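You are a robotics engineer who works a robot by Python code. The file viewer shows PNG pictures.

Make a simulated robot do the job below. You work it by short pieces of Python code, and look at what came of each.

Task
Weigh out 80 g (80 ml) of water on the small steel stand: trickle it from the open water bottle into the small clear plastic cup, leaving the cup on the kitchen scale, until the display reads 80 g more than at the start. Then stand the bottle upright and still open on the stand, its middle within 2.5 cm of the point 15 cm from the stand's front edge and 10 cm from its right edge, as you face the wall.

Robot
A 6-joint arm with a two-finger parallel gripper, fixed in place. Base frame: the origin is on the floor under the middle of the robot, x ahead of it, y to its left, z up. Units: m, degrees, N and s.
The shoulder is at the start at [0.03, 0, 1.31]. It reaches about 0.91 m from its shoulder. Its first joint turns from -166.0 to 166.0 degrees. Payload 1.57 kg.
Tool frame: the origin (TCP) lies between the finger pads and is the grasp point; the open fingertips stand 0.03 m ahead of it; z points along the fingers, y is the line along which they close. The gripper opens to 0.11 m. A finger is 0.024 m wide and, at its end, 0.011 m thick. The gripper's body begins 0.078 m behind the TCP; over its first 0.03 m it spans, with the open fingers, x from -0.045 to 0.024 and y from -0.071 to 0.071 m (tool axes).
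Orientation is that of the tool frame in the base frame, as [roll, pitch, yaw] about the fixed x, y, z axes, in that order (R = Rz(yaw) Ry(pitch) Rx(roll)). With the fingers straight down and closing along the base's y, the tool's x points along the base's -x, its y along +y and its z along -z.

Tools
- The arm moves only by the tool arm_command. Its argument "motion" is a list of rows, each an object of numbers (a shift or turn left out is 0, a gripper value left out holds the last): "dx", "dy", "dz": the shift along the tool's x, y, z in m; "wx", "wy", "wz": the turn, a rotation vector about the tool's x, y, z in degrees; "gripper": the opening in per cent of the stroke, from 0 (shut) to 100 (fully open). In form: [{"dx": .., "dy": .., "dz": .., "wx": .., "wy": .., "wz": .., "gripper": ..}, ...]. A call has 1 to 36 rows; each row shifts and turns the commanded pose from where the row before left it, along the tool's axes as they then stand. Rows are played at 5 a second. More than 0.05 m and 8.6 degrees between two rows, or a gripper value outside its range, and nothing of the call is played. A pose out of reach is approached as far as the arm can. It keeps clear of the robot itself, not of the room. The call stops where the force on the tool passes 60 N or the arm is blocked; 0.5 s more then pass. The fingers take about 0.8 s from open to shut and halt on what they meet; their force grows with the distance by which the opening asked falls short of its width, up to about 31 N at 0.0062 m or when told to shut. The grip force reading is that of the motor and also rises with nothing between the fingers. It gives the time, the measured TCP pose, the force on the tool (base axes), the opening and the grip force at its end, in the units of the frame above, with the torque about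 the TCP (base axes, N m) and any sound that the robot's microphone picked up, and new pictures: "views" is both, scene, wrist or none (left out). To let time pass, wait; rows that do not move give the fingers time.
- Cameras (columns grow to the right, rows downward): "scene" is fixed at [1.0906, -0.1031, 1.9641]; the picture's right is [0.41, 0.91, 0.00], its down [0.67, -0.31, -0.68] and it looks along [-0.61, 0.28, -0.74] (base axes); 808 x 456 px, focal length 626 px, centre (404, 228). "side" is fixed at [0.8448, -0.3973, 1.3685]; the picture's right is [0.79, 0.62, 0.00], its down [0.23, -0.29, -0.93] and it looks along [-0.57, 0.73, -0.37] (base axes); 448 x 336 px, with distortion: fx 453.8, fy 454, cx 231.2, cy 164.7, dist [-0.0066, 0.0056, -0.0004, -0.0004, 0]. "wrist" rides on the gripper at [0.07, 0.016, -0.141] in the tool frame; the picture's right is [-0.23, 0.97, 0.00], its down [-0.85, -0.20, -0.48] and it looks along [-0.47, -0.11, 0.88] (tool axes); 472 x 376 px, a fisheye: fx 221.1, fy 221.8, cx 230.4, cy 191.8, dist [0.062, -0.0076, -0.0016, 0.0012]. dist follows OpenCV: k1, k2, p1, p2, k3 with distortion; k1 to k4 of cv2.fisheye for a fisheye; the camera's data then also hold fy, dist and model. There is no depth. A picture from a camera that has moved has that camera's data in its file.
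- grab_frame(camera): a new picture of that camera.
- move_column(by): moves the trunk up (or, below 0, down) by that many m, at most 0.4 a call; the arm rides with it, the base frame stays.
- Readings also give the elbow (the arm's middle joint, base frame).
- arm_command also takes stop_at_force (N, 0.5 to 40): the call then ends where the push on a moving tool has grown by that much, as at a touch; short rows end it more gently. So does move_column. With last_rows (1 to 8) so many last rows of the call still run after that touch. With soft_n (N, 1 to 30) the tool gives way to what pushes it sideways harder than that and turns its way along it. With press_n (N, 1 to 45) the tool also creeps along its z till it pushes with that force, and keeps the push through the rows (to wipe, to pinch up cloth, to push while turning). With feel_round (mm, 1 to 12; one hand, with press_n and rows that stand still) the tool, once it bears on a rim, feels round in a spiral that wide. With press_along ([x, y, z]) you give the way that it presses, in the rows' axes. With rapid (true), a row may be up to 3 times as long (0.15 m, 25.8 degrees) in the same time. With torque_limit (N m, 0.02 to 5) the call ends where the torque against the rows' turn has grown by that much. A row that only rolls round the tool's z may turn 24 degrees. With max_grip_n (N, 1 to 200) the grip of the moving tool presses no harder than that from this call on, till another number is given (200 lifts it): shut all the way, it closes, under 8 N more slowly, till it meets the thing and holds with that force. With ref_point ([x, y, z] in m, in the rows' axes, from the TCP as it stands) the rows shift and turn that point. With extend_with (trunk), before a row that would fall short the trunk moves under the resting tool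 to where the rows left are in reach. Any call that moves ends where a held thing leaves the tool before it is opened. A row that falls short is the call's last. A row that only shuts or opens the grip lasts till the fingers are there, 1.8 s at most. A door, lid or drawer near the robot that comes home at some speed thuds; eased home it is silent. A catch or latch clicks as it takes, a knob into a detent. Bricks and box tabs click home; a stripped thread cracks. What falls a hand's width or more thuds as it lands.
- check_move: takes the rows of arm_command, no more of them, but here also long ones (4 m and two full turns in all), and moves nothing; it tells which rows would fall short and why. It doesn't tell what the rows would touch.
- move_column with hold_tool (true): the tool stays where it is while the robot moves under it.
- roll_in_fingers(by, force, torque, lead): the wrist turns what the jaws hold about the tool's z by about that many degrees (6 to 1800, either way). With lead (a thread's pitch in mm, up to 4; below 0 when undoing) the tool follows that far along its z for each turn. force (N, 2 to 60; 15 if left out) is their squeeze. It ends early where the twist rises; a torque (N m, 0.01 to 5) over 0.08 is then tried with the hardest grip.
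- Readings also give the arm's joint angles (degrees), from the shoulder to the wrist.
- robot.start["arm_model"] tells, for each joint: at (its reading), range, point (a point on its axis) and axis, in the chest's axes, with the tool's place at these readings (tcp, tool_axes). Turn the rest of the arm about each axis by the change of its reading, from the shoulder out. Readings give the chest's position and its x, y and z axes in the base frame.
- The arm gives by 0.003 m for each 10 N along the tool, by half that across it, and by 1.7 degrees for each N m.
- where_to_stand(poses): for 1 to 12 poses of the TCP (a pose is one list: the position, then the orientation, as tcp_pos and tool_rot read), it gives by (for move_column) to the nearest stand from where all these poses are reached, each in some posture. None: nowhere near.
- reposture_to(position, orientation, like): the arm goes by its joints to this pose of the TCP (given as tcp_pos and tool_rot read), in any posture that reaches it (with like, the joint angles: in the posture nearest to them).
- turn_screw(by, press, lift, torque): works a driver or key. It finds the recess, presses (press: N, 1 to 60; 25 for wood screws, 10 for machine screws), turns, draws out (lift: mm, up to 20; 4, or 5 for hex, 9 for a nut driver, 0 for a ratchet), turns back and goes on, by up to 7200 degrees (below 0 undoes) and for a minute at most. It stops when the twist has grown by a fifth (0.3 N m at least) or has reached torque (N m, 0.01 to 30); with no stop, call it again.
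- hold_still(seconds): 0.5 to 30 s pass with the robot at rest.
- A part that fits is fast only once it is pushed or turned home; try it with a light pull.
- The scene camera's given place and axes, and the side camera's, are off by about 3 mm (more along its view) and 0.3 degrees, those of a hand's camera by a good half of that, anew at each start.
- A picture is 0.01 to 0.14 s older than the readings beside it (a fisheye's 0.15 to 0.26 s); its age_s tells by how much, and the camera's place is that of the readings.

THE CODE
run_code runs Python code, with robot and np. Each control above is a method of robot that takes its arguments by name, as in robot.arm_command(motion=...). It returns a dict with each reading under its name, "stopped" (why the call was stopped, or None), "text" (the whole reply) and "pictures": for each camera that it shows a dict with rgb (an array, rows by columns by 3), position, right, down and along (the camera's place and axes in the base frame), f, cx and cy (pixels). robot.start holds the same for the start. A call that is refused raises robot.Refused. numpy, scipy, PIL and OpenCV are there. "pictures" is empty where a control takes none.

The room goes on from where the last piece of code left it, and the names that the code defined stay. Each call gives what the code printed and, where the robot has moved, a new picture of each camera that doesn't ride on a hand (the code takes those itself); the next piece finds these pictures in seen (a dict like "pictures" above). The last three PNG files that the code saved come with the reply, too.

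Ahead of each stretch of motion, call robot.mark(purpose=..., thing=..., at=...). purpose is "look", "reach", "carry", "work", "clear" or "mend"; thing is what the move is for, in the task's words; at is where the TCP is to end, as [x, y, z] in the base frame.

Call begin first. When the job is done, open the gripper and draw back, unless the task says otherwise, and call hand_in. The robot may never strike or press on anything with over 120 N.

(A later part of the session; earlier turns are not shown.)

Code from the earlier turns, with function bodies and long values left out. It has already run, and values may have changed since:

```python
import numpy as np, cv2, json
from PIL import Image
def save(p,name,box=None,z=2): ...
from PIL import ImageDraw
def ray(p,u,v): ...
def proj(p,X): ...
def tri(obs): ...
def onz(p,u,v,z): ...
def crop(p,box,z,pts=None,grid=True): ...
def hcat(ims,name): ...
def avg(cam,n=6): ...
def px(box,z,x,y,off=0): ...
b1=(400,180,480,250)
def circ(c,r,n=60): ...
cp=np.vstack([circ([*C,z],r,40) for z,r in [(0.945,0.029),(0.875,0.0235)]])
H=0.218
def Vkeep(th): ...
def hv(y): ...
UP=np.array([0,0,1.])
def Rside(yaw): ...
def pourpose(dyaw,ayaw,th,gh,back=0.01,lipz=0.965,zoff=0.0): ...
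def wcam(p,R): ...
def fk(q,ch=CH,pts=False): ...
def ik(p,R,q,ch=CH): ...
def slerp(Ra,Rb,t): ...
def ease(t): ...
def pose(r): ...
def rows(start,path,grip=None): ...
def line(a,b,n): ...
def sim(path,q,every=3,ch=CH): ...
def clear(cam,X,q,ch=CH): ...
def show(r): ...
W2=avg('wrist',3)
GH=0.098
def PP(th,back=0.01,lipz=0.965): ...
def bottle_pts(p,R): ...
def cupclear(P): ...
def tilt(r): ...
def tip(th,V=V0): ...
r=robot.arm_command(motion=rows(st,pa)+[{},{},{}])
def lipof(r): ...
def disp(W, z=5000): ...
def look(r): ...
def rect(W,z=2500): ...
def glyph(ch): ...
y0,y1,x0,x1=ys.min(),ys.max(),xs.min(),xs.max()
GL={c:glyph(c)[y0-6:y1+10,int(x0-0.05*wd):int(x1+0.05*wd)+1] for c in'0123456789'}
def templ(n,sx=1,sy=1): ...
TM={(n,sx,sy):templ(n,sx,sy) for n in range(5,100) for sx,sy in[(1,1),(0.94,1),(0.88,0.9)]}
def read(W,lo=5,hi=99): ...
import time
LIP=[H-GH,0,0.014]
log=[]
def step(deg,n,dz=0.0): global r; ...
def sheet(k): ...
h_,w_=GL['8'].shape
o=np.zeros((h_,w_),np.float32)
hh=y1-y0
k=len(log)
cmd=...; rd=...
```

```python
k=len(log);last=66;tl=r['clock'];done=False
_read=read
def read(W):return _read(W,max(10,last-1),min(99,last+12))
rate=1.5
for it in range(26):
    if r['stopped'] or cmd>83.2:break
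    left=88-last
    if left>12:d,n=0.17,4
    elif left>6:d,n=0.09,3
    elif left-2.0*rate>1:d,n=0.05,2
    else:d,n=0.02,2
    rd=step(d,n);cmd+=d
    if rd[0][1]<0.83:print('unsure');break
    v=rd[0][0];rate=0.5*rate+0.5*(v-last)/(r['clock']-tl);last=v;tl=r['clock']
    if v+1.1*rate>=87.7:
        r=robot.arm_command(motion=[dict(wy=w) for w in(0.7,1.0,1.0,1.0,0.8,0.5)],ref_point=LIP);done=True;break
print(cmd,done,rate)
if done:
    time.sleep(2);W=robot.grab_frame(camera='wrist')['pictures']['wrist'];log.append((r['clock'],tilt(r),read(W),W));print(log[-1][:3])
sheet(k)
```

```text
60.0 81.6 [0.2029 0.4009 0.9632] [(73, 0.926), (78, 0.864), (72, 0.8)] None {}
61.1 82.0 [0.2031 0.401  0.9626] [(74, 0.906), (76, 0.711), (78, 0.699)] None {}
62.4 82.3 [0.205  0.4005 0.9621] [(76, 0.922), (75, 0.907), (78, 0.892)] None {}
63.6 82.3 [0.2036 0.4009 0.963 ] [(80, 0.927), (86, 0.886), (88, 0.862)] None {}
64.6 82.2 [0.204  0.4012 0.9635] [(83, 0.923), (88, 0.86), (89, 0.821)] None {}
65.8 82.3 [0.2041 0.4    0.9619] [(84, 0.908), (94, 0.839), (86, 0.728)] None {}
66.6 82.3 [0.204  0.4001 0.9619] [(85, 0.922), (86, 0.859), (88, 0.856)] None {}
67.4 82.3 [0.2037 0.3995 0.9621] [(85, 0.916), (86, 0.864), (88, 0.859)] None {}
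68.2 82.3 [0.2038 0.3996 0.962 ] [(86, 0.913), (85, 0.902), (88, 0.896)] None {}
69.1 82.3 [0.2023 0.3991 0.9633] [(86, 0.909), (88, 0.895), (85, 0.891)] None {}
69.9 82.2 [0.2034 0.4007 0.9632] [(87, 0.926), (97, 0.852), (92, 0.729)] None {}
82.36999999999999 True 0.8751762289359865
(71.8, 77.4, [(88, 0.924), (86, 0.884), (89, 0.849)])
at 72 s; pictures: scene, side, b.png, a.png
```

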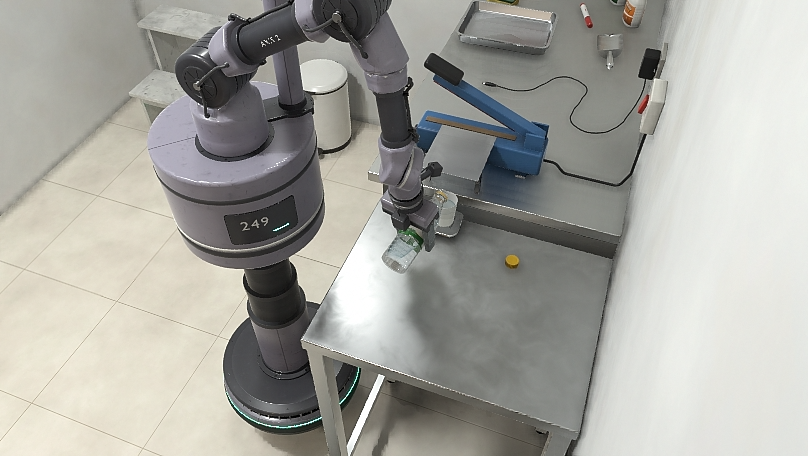

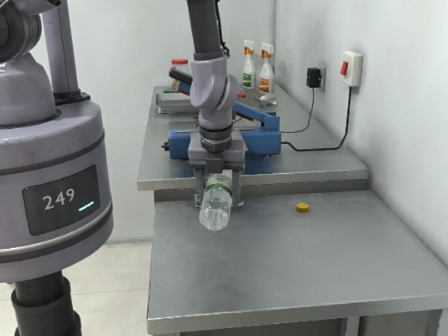

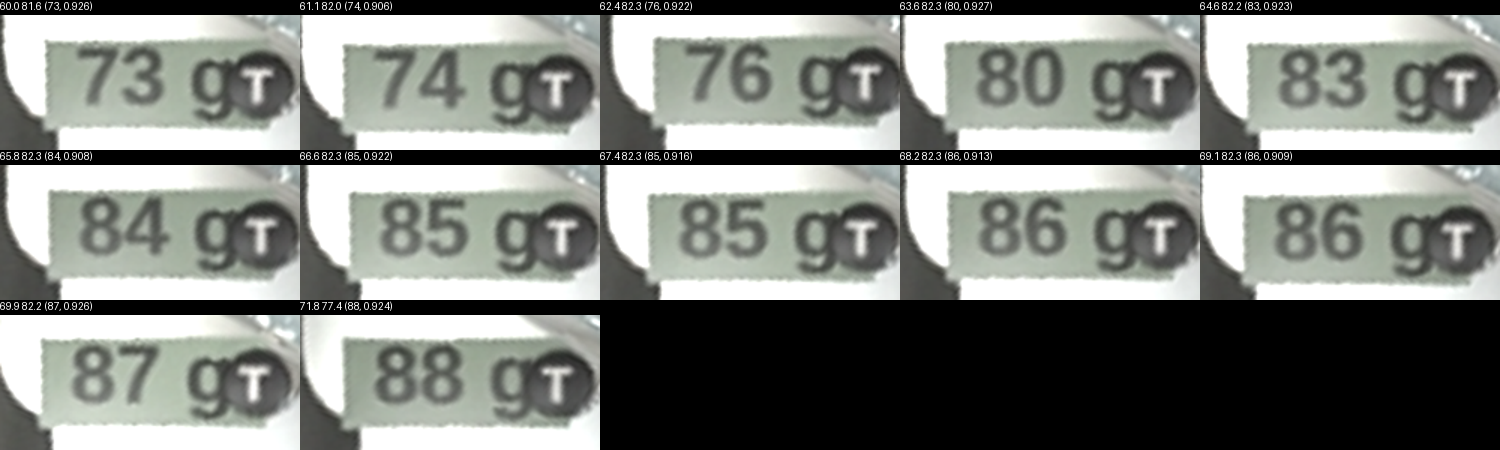

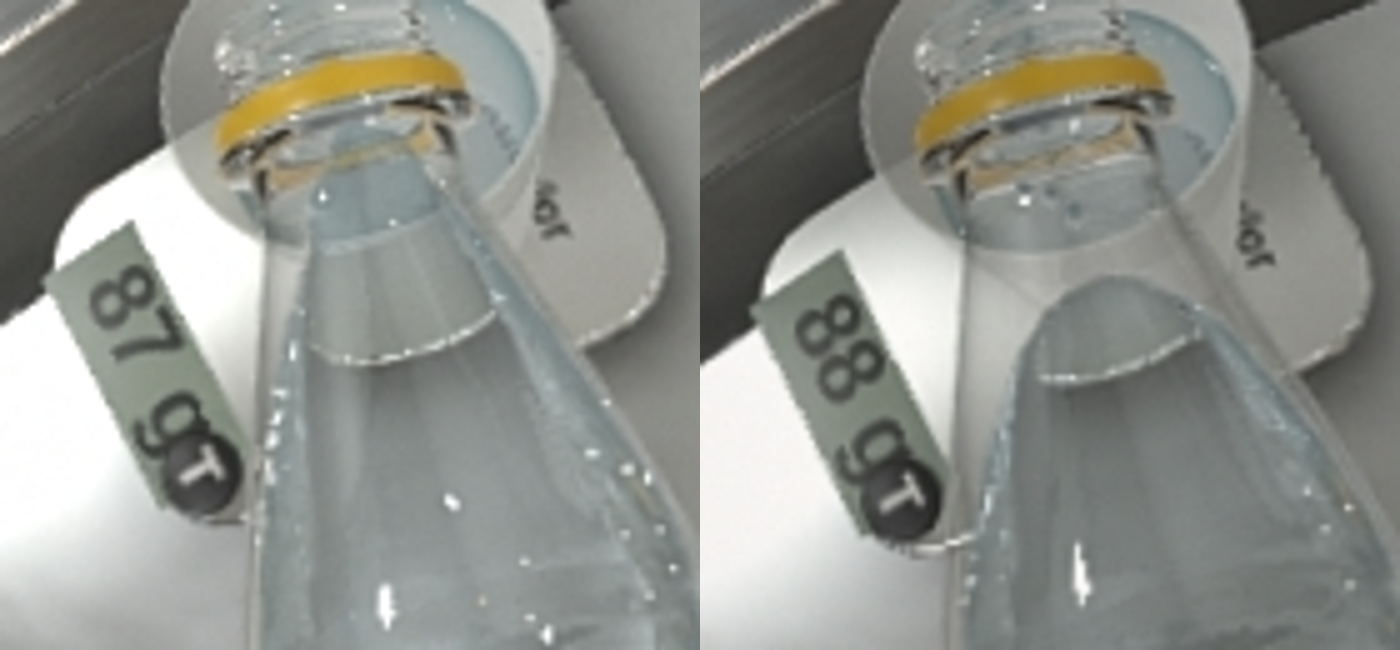

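```python
W=avg('wrist',3);rd=_read(W,70,99);print(rd)
A=np.array([0.3592,-0.0042]);u=np.array([0.7636,0.4020])-A;u/=np.linalg.norm(u);v=np.array([0.0448,0.3079])-A;v/=np.linalg.norm(v)
T=A+0.15*u+0.10*v;print(T)
FY=114;Pf=np.array([*T,0.948])-0.002*hv(FY)
st=pose(r);n=28;pa=[];Rf=Rside(FY)
for i in range(1,n+1):
    t=i/n;e=ease((t-0.03)/0.85)
    p=st[0]+(Pf-st[0])*e;p[2]=st[0][2]+(0.99-st[0][2])*ease(t/0.35)+(0.958-0.99)*ease((t-0.62)/0.38)
    pa.append((p,slerp(st[1],Rf,ease(t/0.88))))
print([round(float(bottle_pts(*x)[:,2].min()),3) for x in pa]);cc=[round(float(cupclear(bottle_pts(*x))),3) for x in pa];print(cc[:10])
sim(pa,np.array(r['joint angles']),4)
ck=robot.check_move(motion=rows(st,pa))['text'];print(ck)
if rd[0][0]==88 and 'every row' in ck and min(cc)>0.006 and min(bottle_pts(*x)[:,2].min() for x in pa)>0.857:
    robot.mark(purpose='carry',thing='open water bottle',at=[float(x) for x in Pf])
    r=robot.arm_command(motion=rows(st,pa));print(r['text'])
    W5=avg('wrist',2);S5=avg('scene',3);D5=avg('side',3)
    pts=bottle_pts(*pose(r))
    hcat([crop(W2,(100,0,350,260),3,None,False),crop(W5,(100,0,350,260),3,None,False)],'a.png')
    hcat([crop(S5,(340,240,460,370),6,proj(S5,pts)),crop(D5,(170,160,290,300),6,proj(D5,pts))],'b.png')
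```

```text
[(88, 0.925), (86, 0.885), (83, 0.869)]
[0.39406044 0.17255189]
[0.899, 0.9, 0.903, 0.905, 0.908, 0.909, 0.91, 0.909, 0.907, 0.904, 0.899, 0.896, 0.893, 0.89, 0.889, 0.888, 0.888, 0.887, 0.886, 0.884, 0.881, 0.878, 0.874, 0.87, 0.866, 0.863, 0.861, 0.86]
[0.011, 0.017, 0.023, 0.033, 0.045, 0.058, 0.071, 0.084, 0.098, 0.111]
3 [0.273 0.292 0.965] [-39.  49.   0. 123.  71.  21.  17.] 0.0 wrist [0.311 0.227 1.196] r 0.385
7 [0.295 0.27  0.986] [-26.  50.   0. 123.  66.  38.   2.] 0.0 wrist [0.356 0.158 1.193] r 0.389
11 [0.325 0.24  0.99 ] [-11.  59.   0. 114.  52.  61. -10.] 0.0 wrist [0.409 0.075 1.147] r 0.416
15 [0.356 0.209 0.99 ] [ -1.  71.   0. 100.  37.  86. -17.] 0.0 wrist [0.454 0.006 1.081] r 0.454
19 [0.382 0.183 0.985] [  5.  83.   0.  84.  25. 109. -24.] 0.0 wrist [ 0.483 -0.036  1.016] r 0.484
23 [0.395 0.171 0.968] [  6.  92.   0.  72.  19. 121. -27.] 0.0 wrist [ 0.493 -0.051  0.969] r 0.496
27 [0.395 0.171 0.958] [  6.  94.   0.  69.  19. 122. -27.] 0.0 wrist [ 0.494 -0.051  0.958] r 0.496
every row is in reach
clock: 78.2
tcp_pos: [0.3944, 0.1712, 0.9585]
tool_rot: [-149.3, -89.5, 83.2]
ft_force: [0.0, -0.1, -3.3]
wrist_torque: [0.0, -0.01, -0.03]
gripper_width: 0.061
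finger_force: 17.6
joint angles: [6.4, 93.5, 0.0, 69.8, 19.0, 121.4, -27.0]
elbow: [0.368, -0.0403, 1.2521]
joints allow a turn about the tool's z of: [200.0, -140.0]
trunk travel left (down, up): [-0.303, 0.287]
chest position: [0.0004, 0.0008, 1.3097]
chest axes: [[1.0, 0.0, -0.0002], [0.0, 1.0, -0.0001], [0.0002, 0.0001, 1.0]]
at 78 s; pictures: scene, side, a.png, b.png
```

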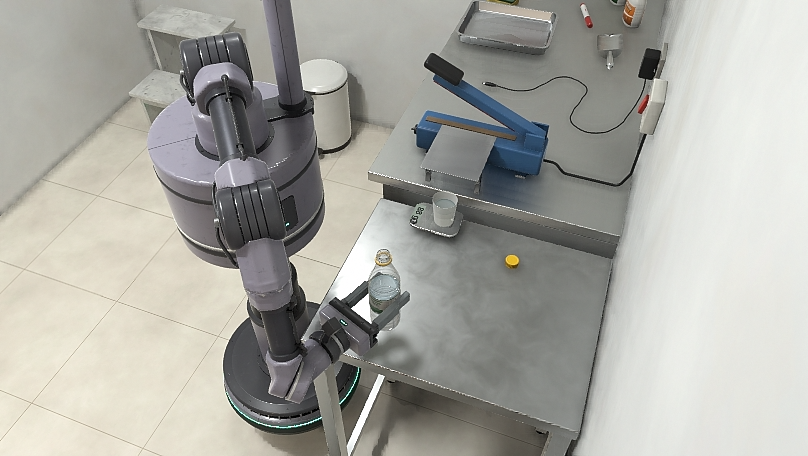

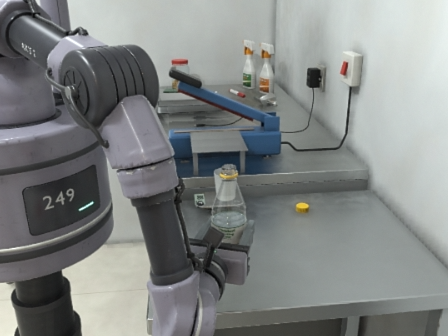

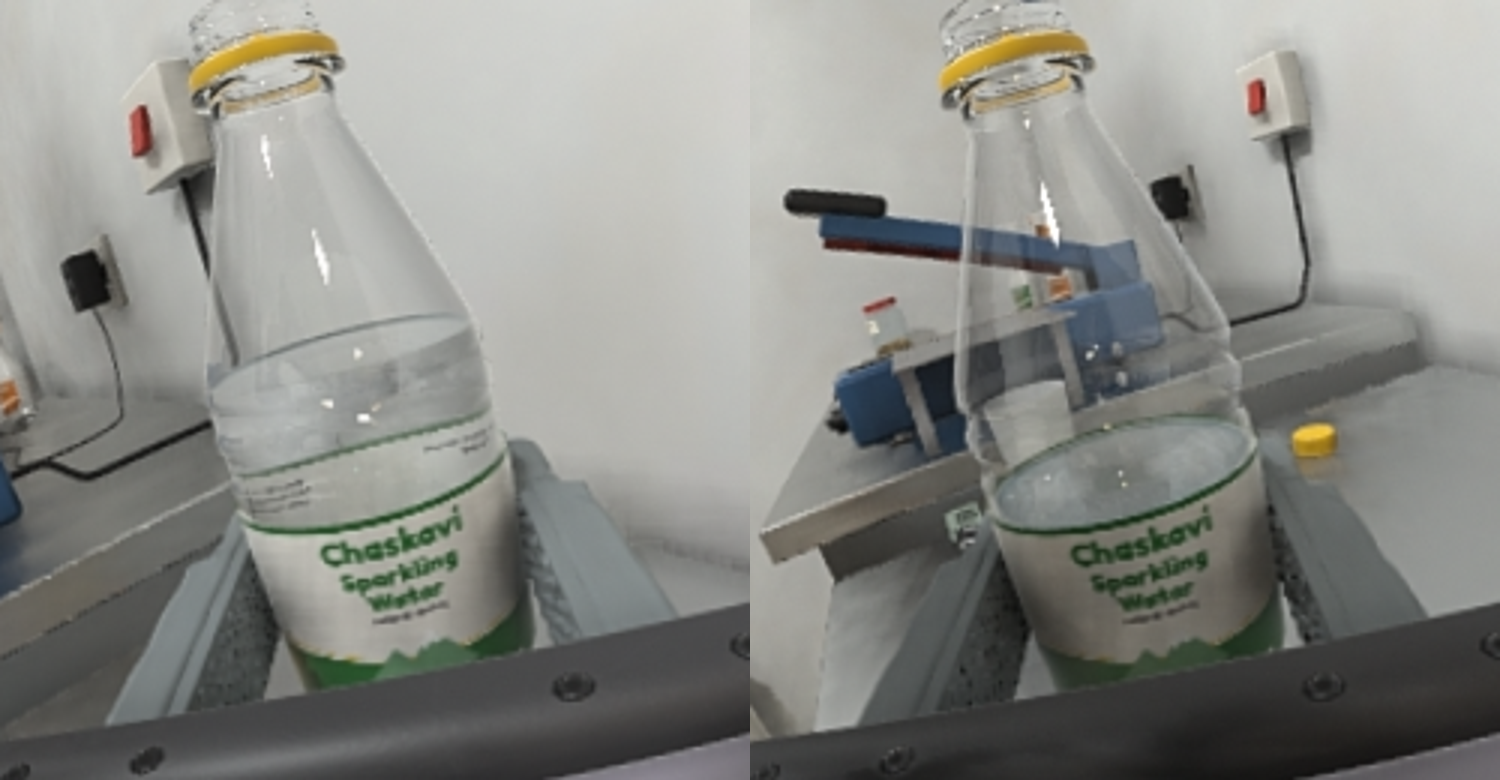

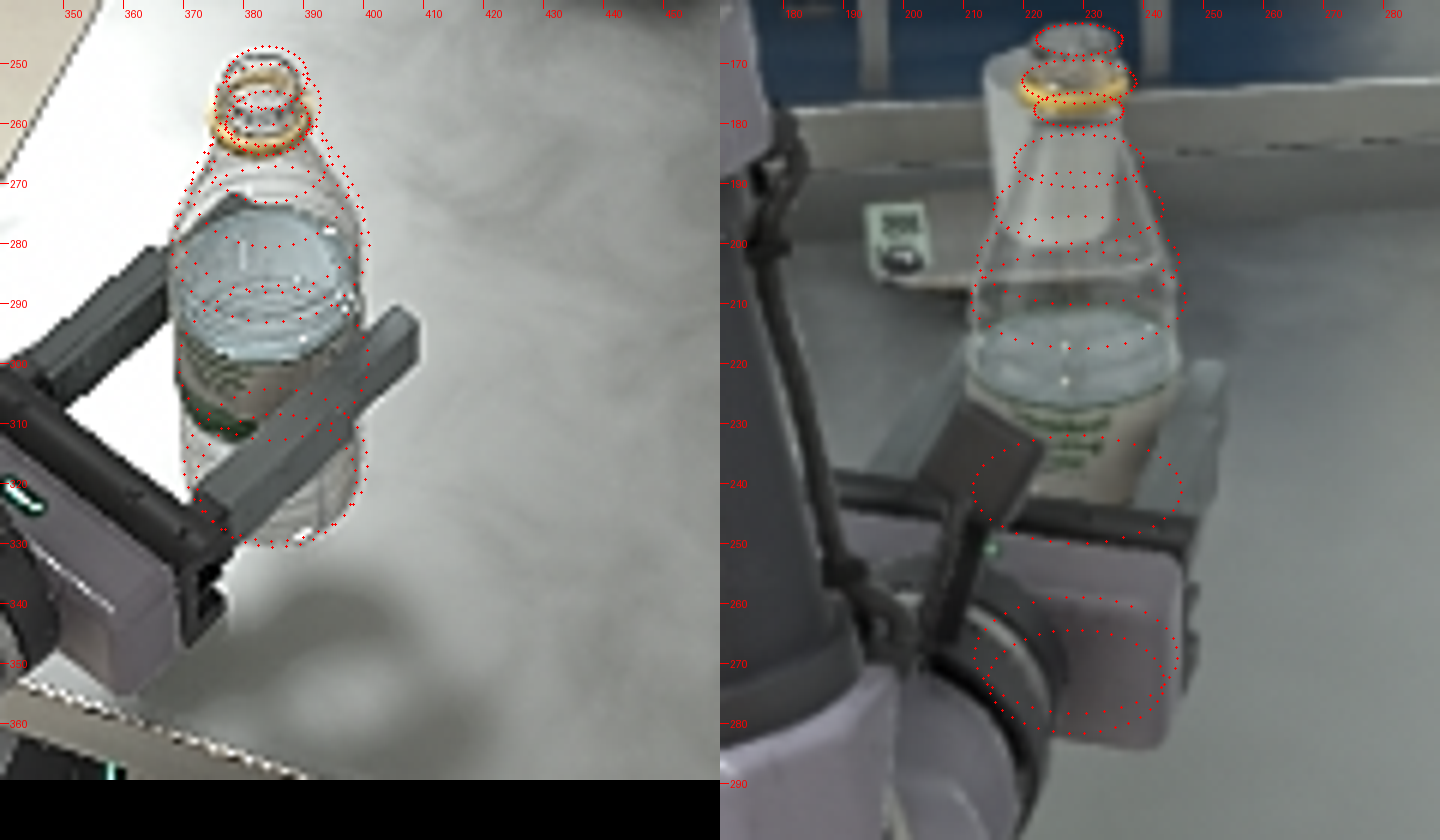

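```python
robot.mark(purpose='carry',thing='open water bottle',at=[float(x) for x in Pf])
r=robot.arm_command(motion=[dict(dx=-d) for d in(0.003,0.003,0.002,0.0015,0.001,0.001,0.001,0.001)],stop_at_force=3.0);print(r['text'])
```

```text
clock: 79.9
tcp_pos: [0.3952, 0.1699, 0.9483]
tool_rot: [-153.8, -89.6, 87.8]
ft_force: [0.5, 0.3, -3.6]
wrist_torque: [-0.01, 0.0, -0.02]
gripper_width: 0.061
finger_force: 17.5
joint angles: [6.4, 95.1, 0.0, 67.9, 18.8, 121.6, -26.9]
elbow: [0.3679, -0.0372, 1.2421]
joints allow a turn about the tool's z of: [200.0, -140.0]
trunk travel left (down, up): [-0.303, 0.287]
chest position: [0.0002, 0.0006, 1.3097]
chest axes: [[1.0, 0.0, 0.0], [0.0, 1.0, 0.0], [0.0, 0.0, 1.0]]
stopped in row 6: the force on the tool changed by as much as was asked; the commanded pose now lies on the row's line, as far along as the tool got
at 80 s; pictures: scene, side
```

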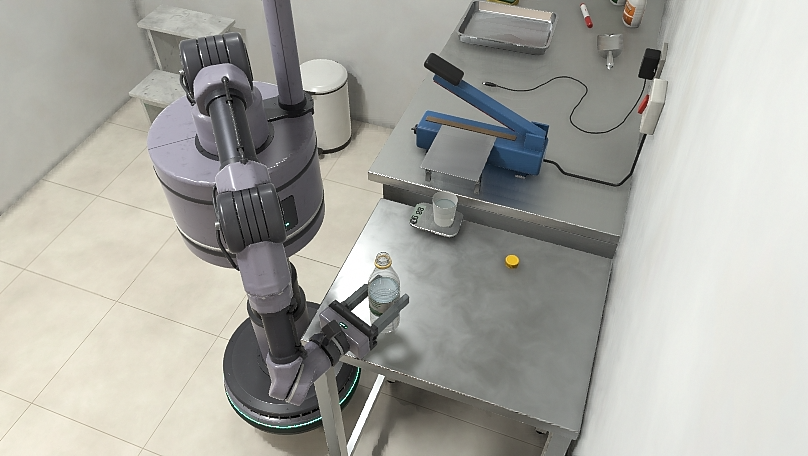

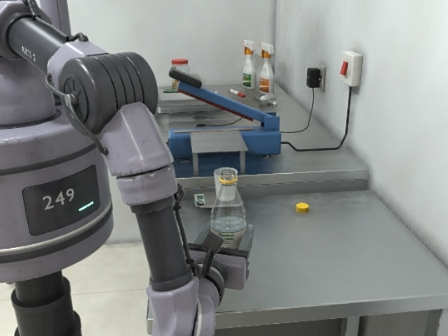

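```python
r=robot.arm_command(motion=[dict(dx=-0.001),{},{}]);print(r['tcp_pos'],r['ft_force'],r.get('mean force'))
if (r.get('mean force') or r['ft_force'])[2]>-2.5:
    st=pose(r);n=14;pa=[]
    for i in range(1,n+1):
        t=i/n;pa.append((st[0]-0.12*ease(t)*hv(FY)+0.09*ease((t-0.2)/0.8)*UP,st[1]))
    mot=[{'gripper':g} for g in(62,75,90,100)]+rows(st,pa,100)
    ck=robot.check_move(motion=mot)['text'];print(ck)
    if 'every row' in ck:
        robot.mark(purpose='clear',thing='open water bottle',at=[float(x) for x in pa[-1][0]])
        r=robot.arm_command(motion=mot);print(r['text'])
        W6=avg('wrist',3);S6=avg('scene',4);D6=avg('side',3)
        tp=np.vstack([circ([*T,z],rr,40) for z,rr in [(0.852,0.028),(0.92,0.032),(1.056,0.0165),(1.068,0.0125)]]+[cp])
        crop(W6,(0,0,472,260),3,proj(W6,tp),False).save('a.png')
        crop(S6,(290,180,540,400),5,proj(S6,tp)).save('b.png')
        hcat([disp(S6),disp(W6),crop(S6,b1,7)],'c.png')
```

```text
[0.3952, 0.1698, 0.9479] [-0.9, -0.5, 2.2] [-0.46, -0.4, 2.79]
every row is in reach
clock: 86.2
tcp_pos: [0.4429, 0.0612, 1.0373]
tool_rot: [-176.3, -89.7, 110.1]
ft_force: [-0.2, -0.1, -0.1]
wrist_torque: [-0.01, 0.01, 0.0]
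gripper_width: 0.1099
finger_force: 0.0
joint angles: [17.4, 86.6, 0.0, 63.2, -1.8, 140.6, -30.8]
elbow: [0.3579, -0.104, 1.2935]
joints allow a turn about the tool's z of: [200.0, -140.0]
trunk travel left (down, up): [-0.303, 0.287]
chest position: [0.0002, 0.0005, 1.3097]
chest axes: [[1.0, 0.0, 0.0], [0.0, 1.0, 0.0001], [0.0, -0.0001, 1.0]]
at 86 s; pictures: scene, side, a.png, b.png, c.png
```

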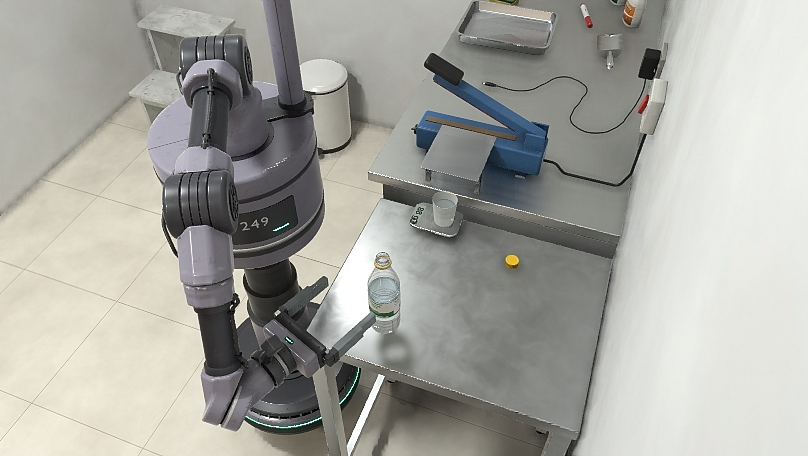

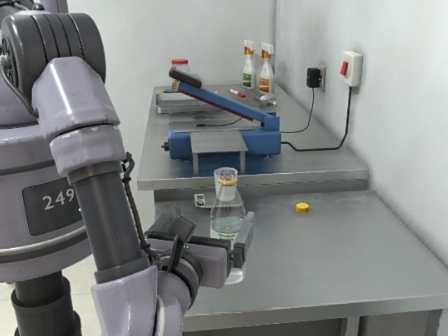

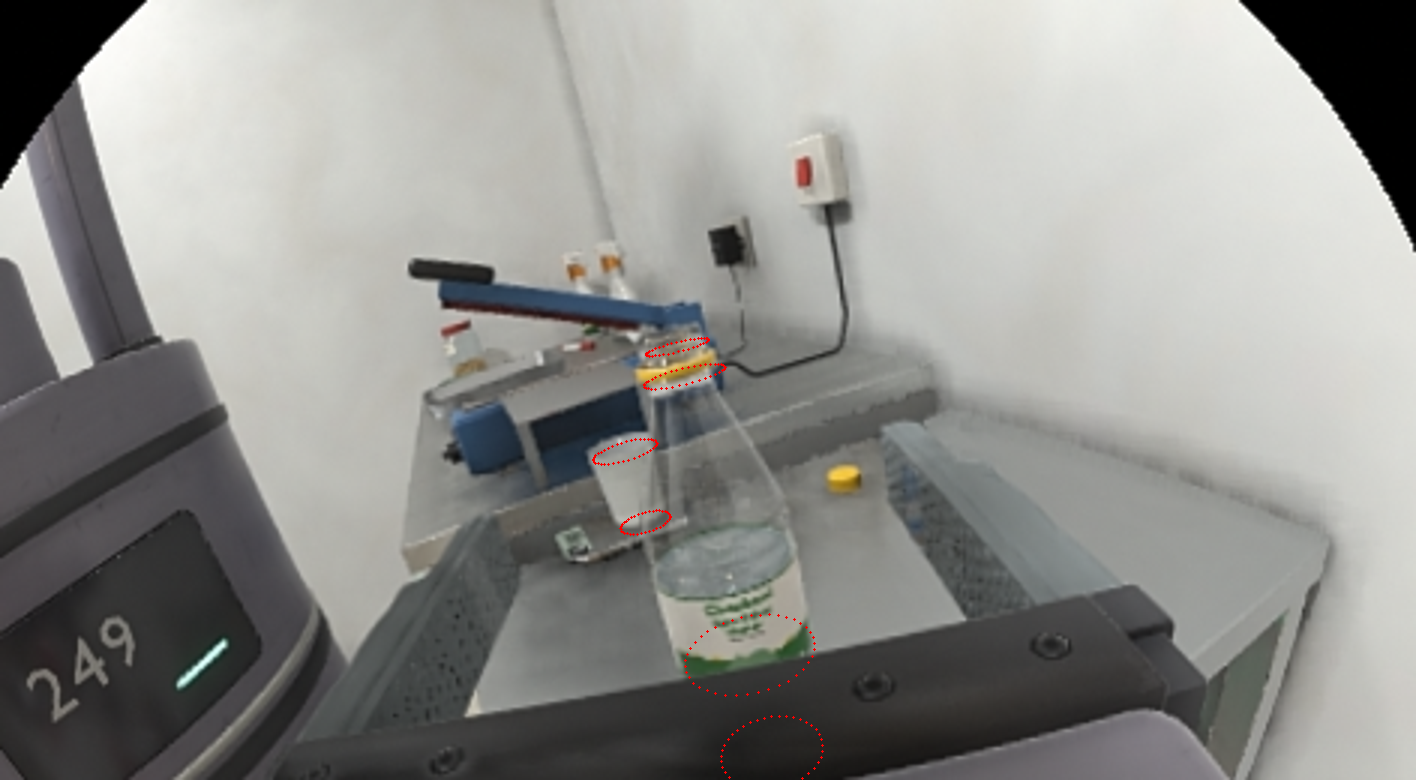

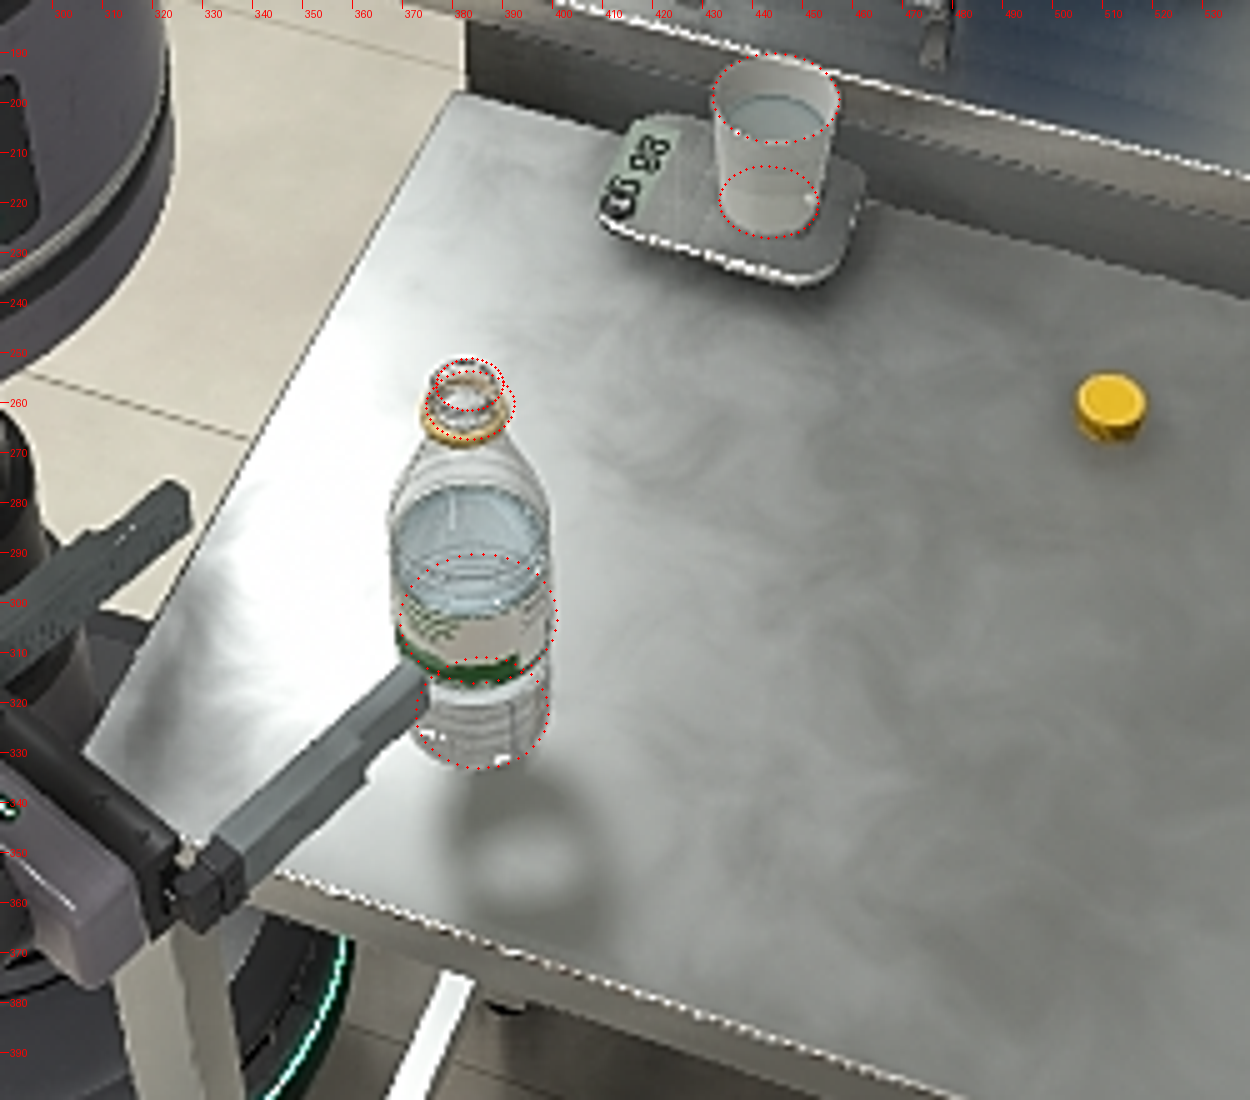

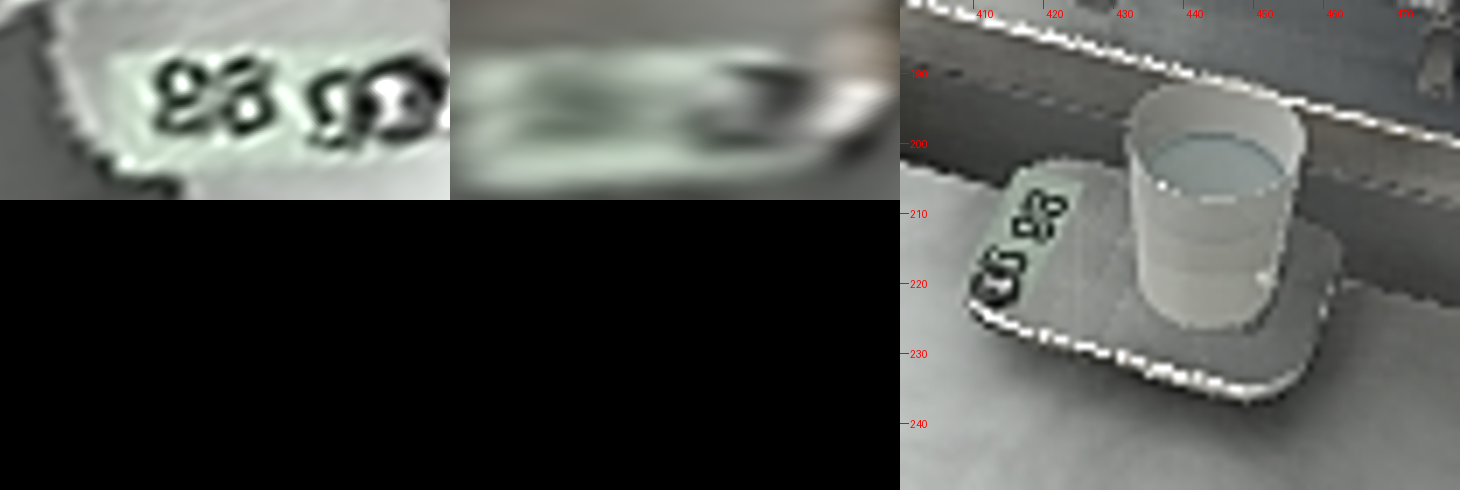

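Request:
hand_in()

```text
Handed in.
```

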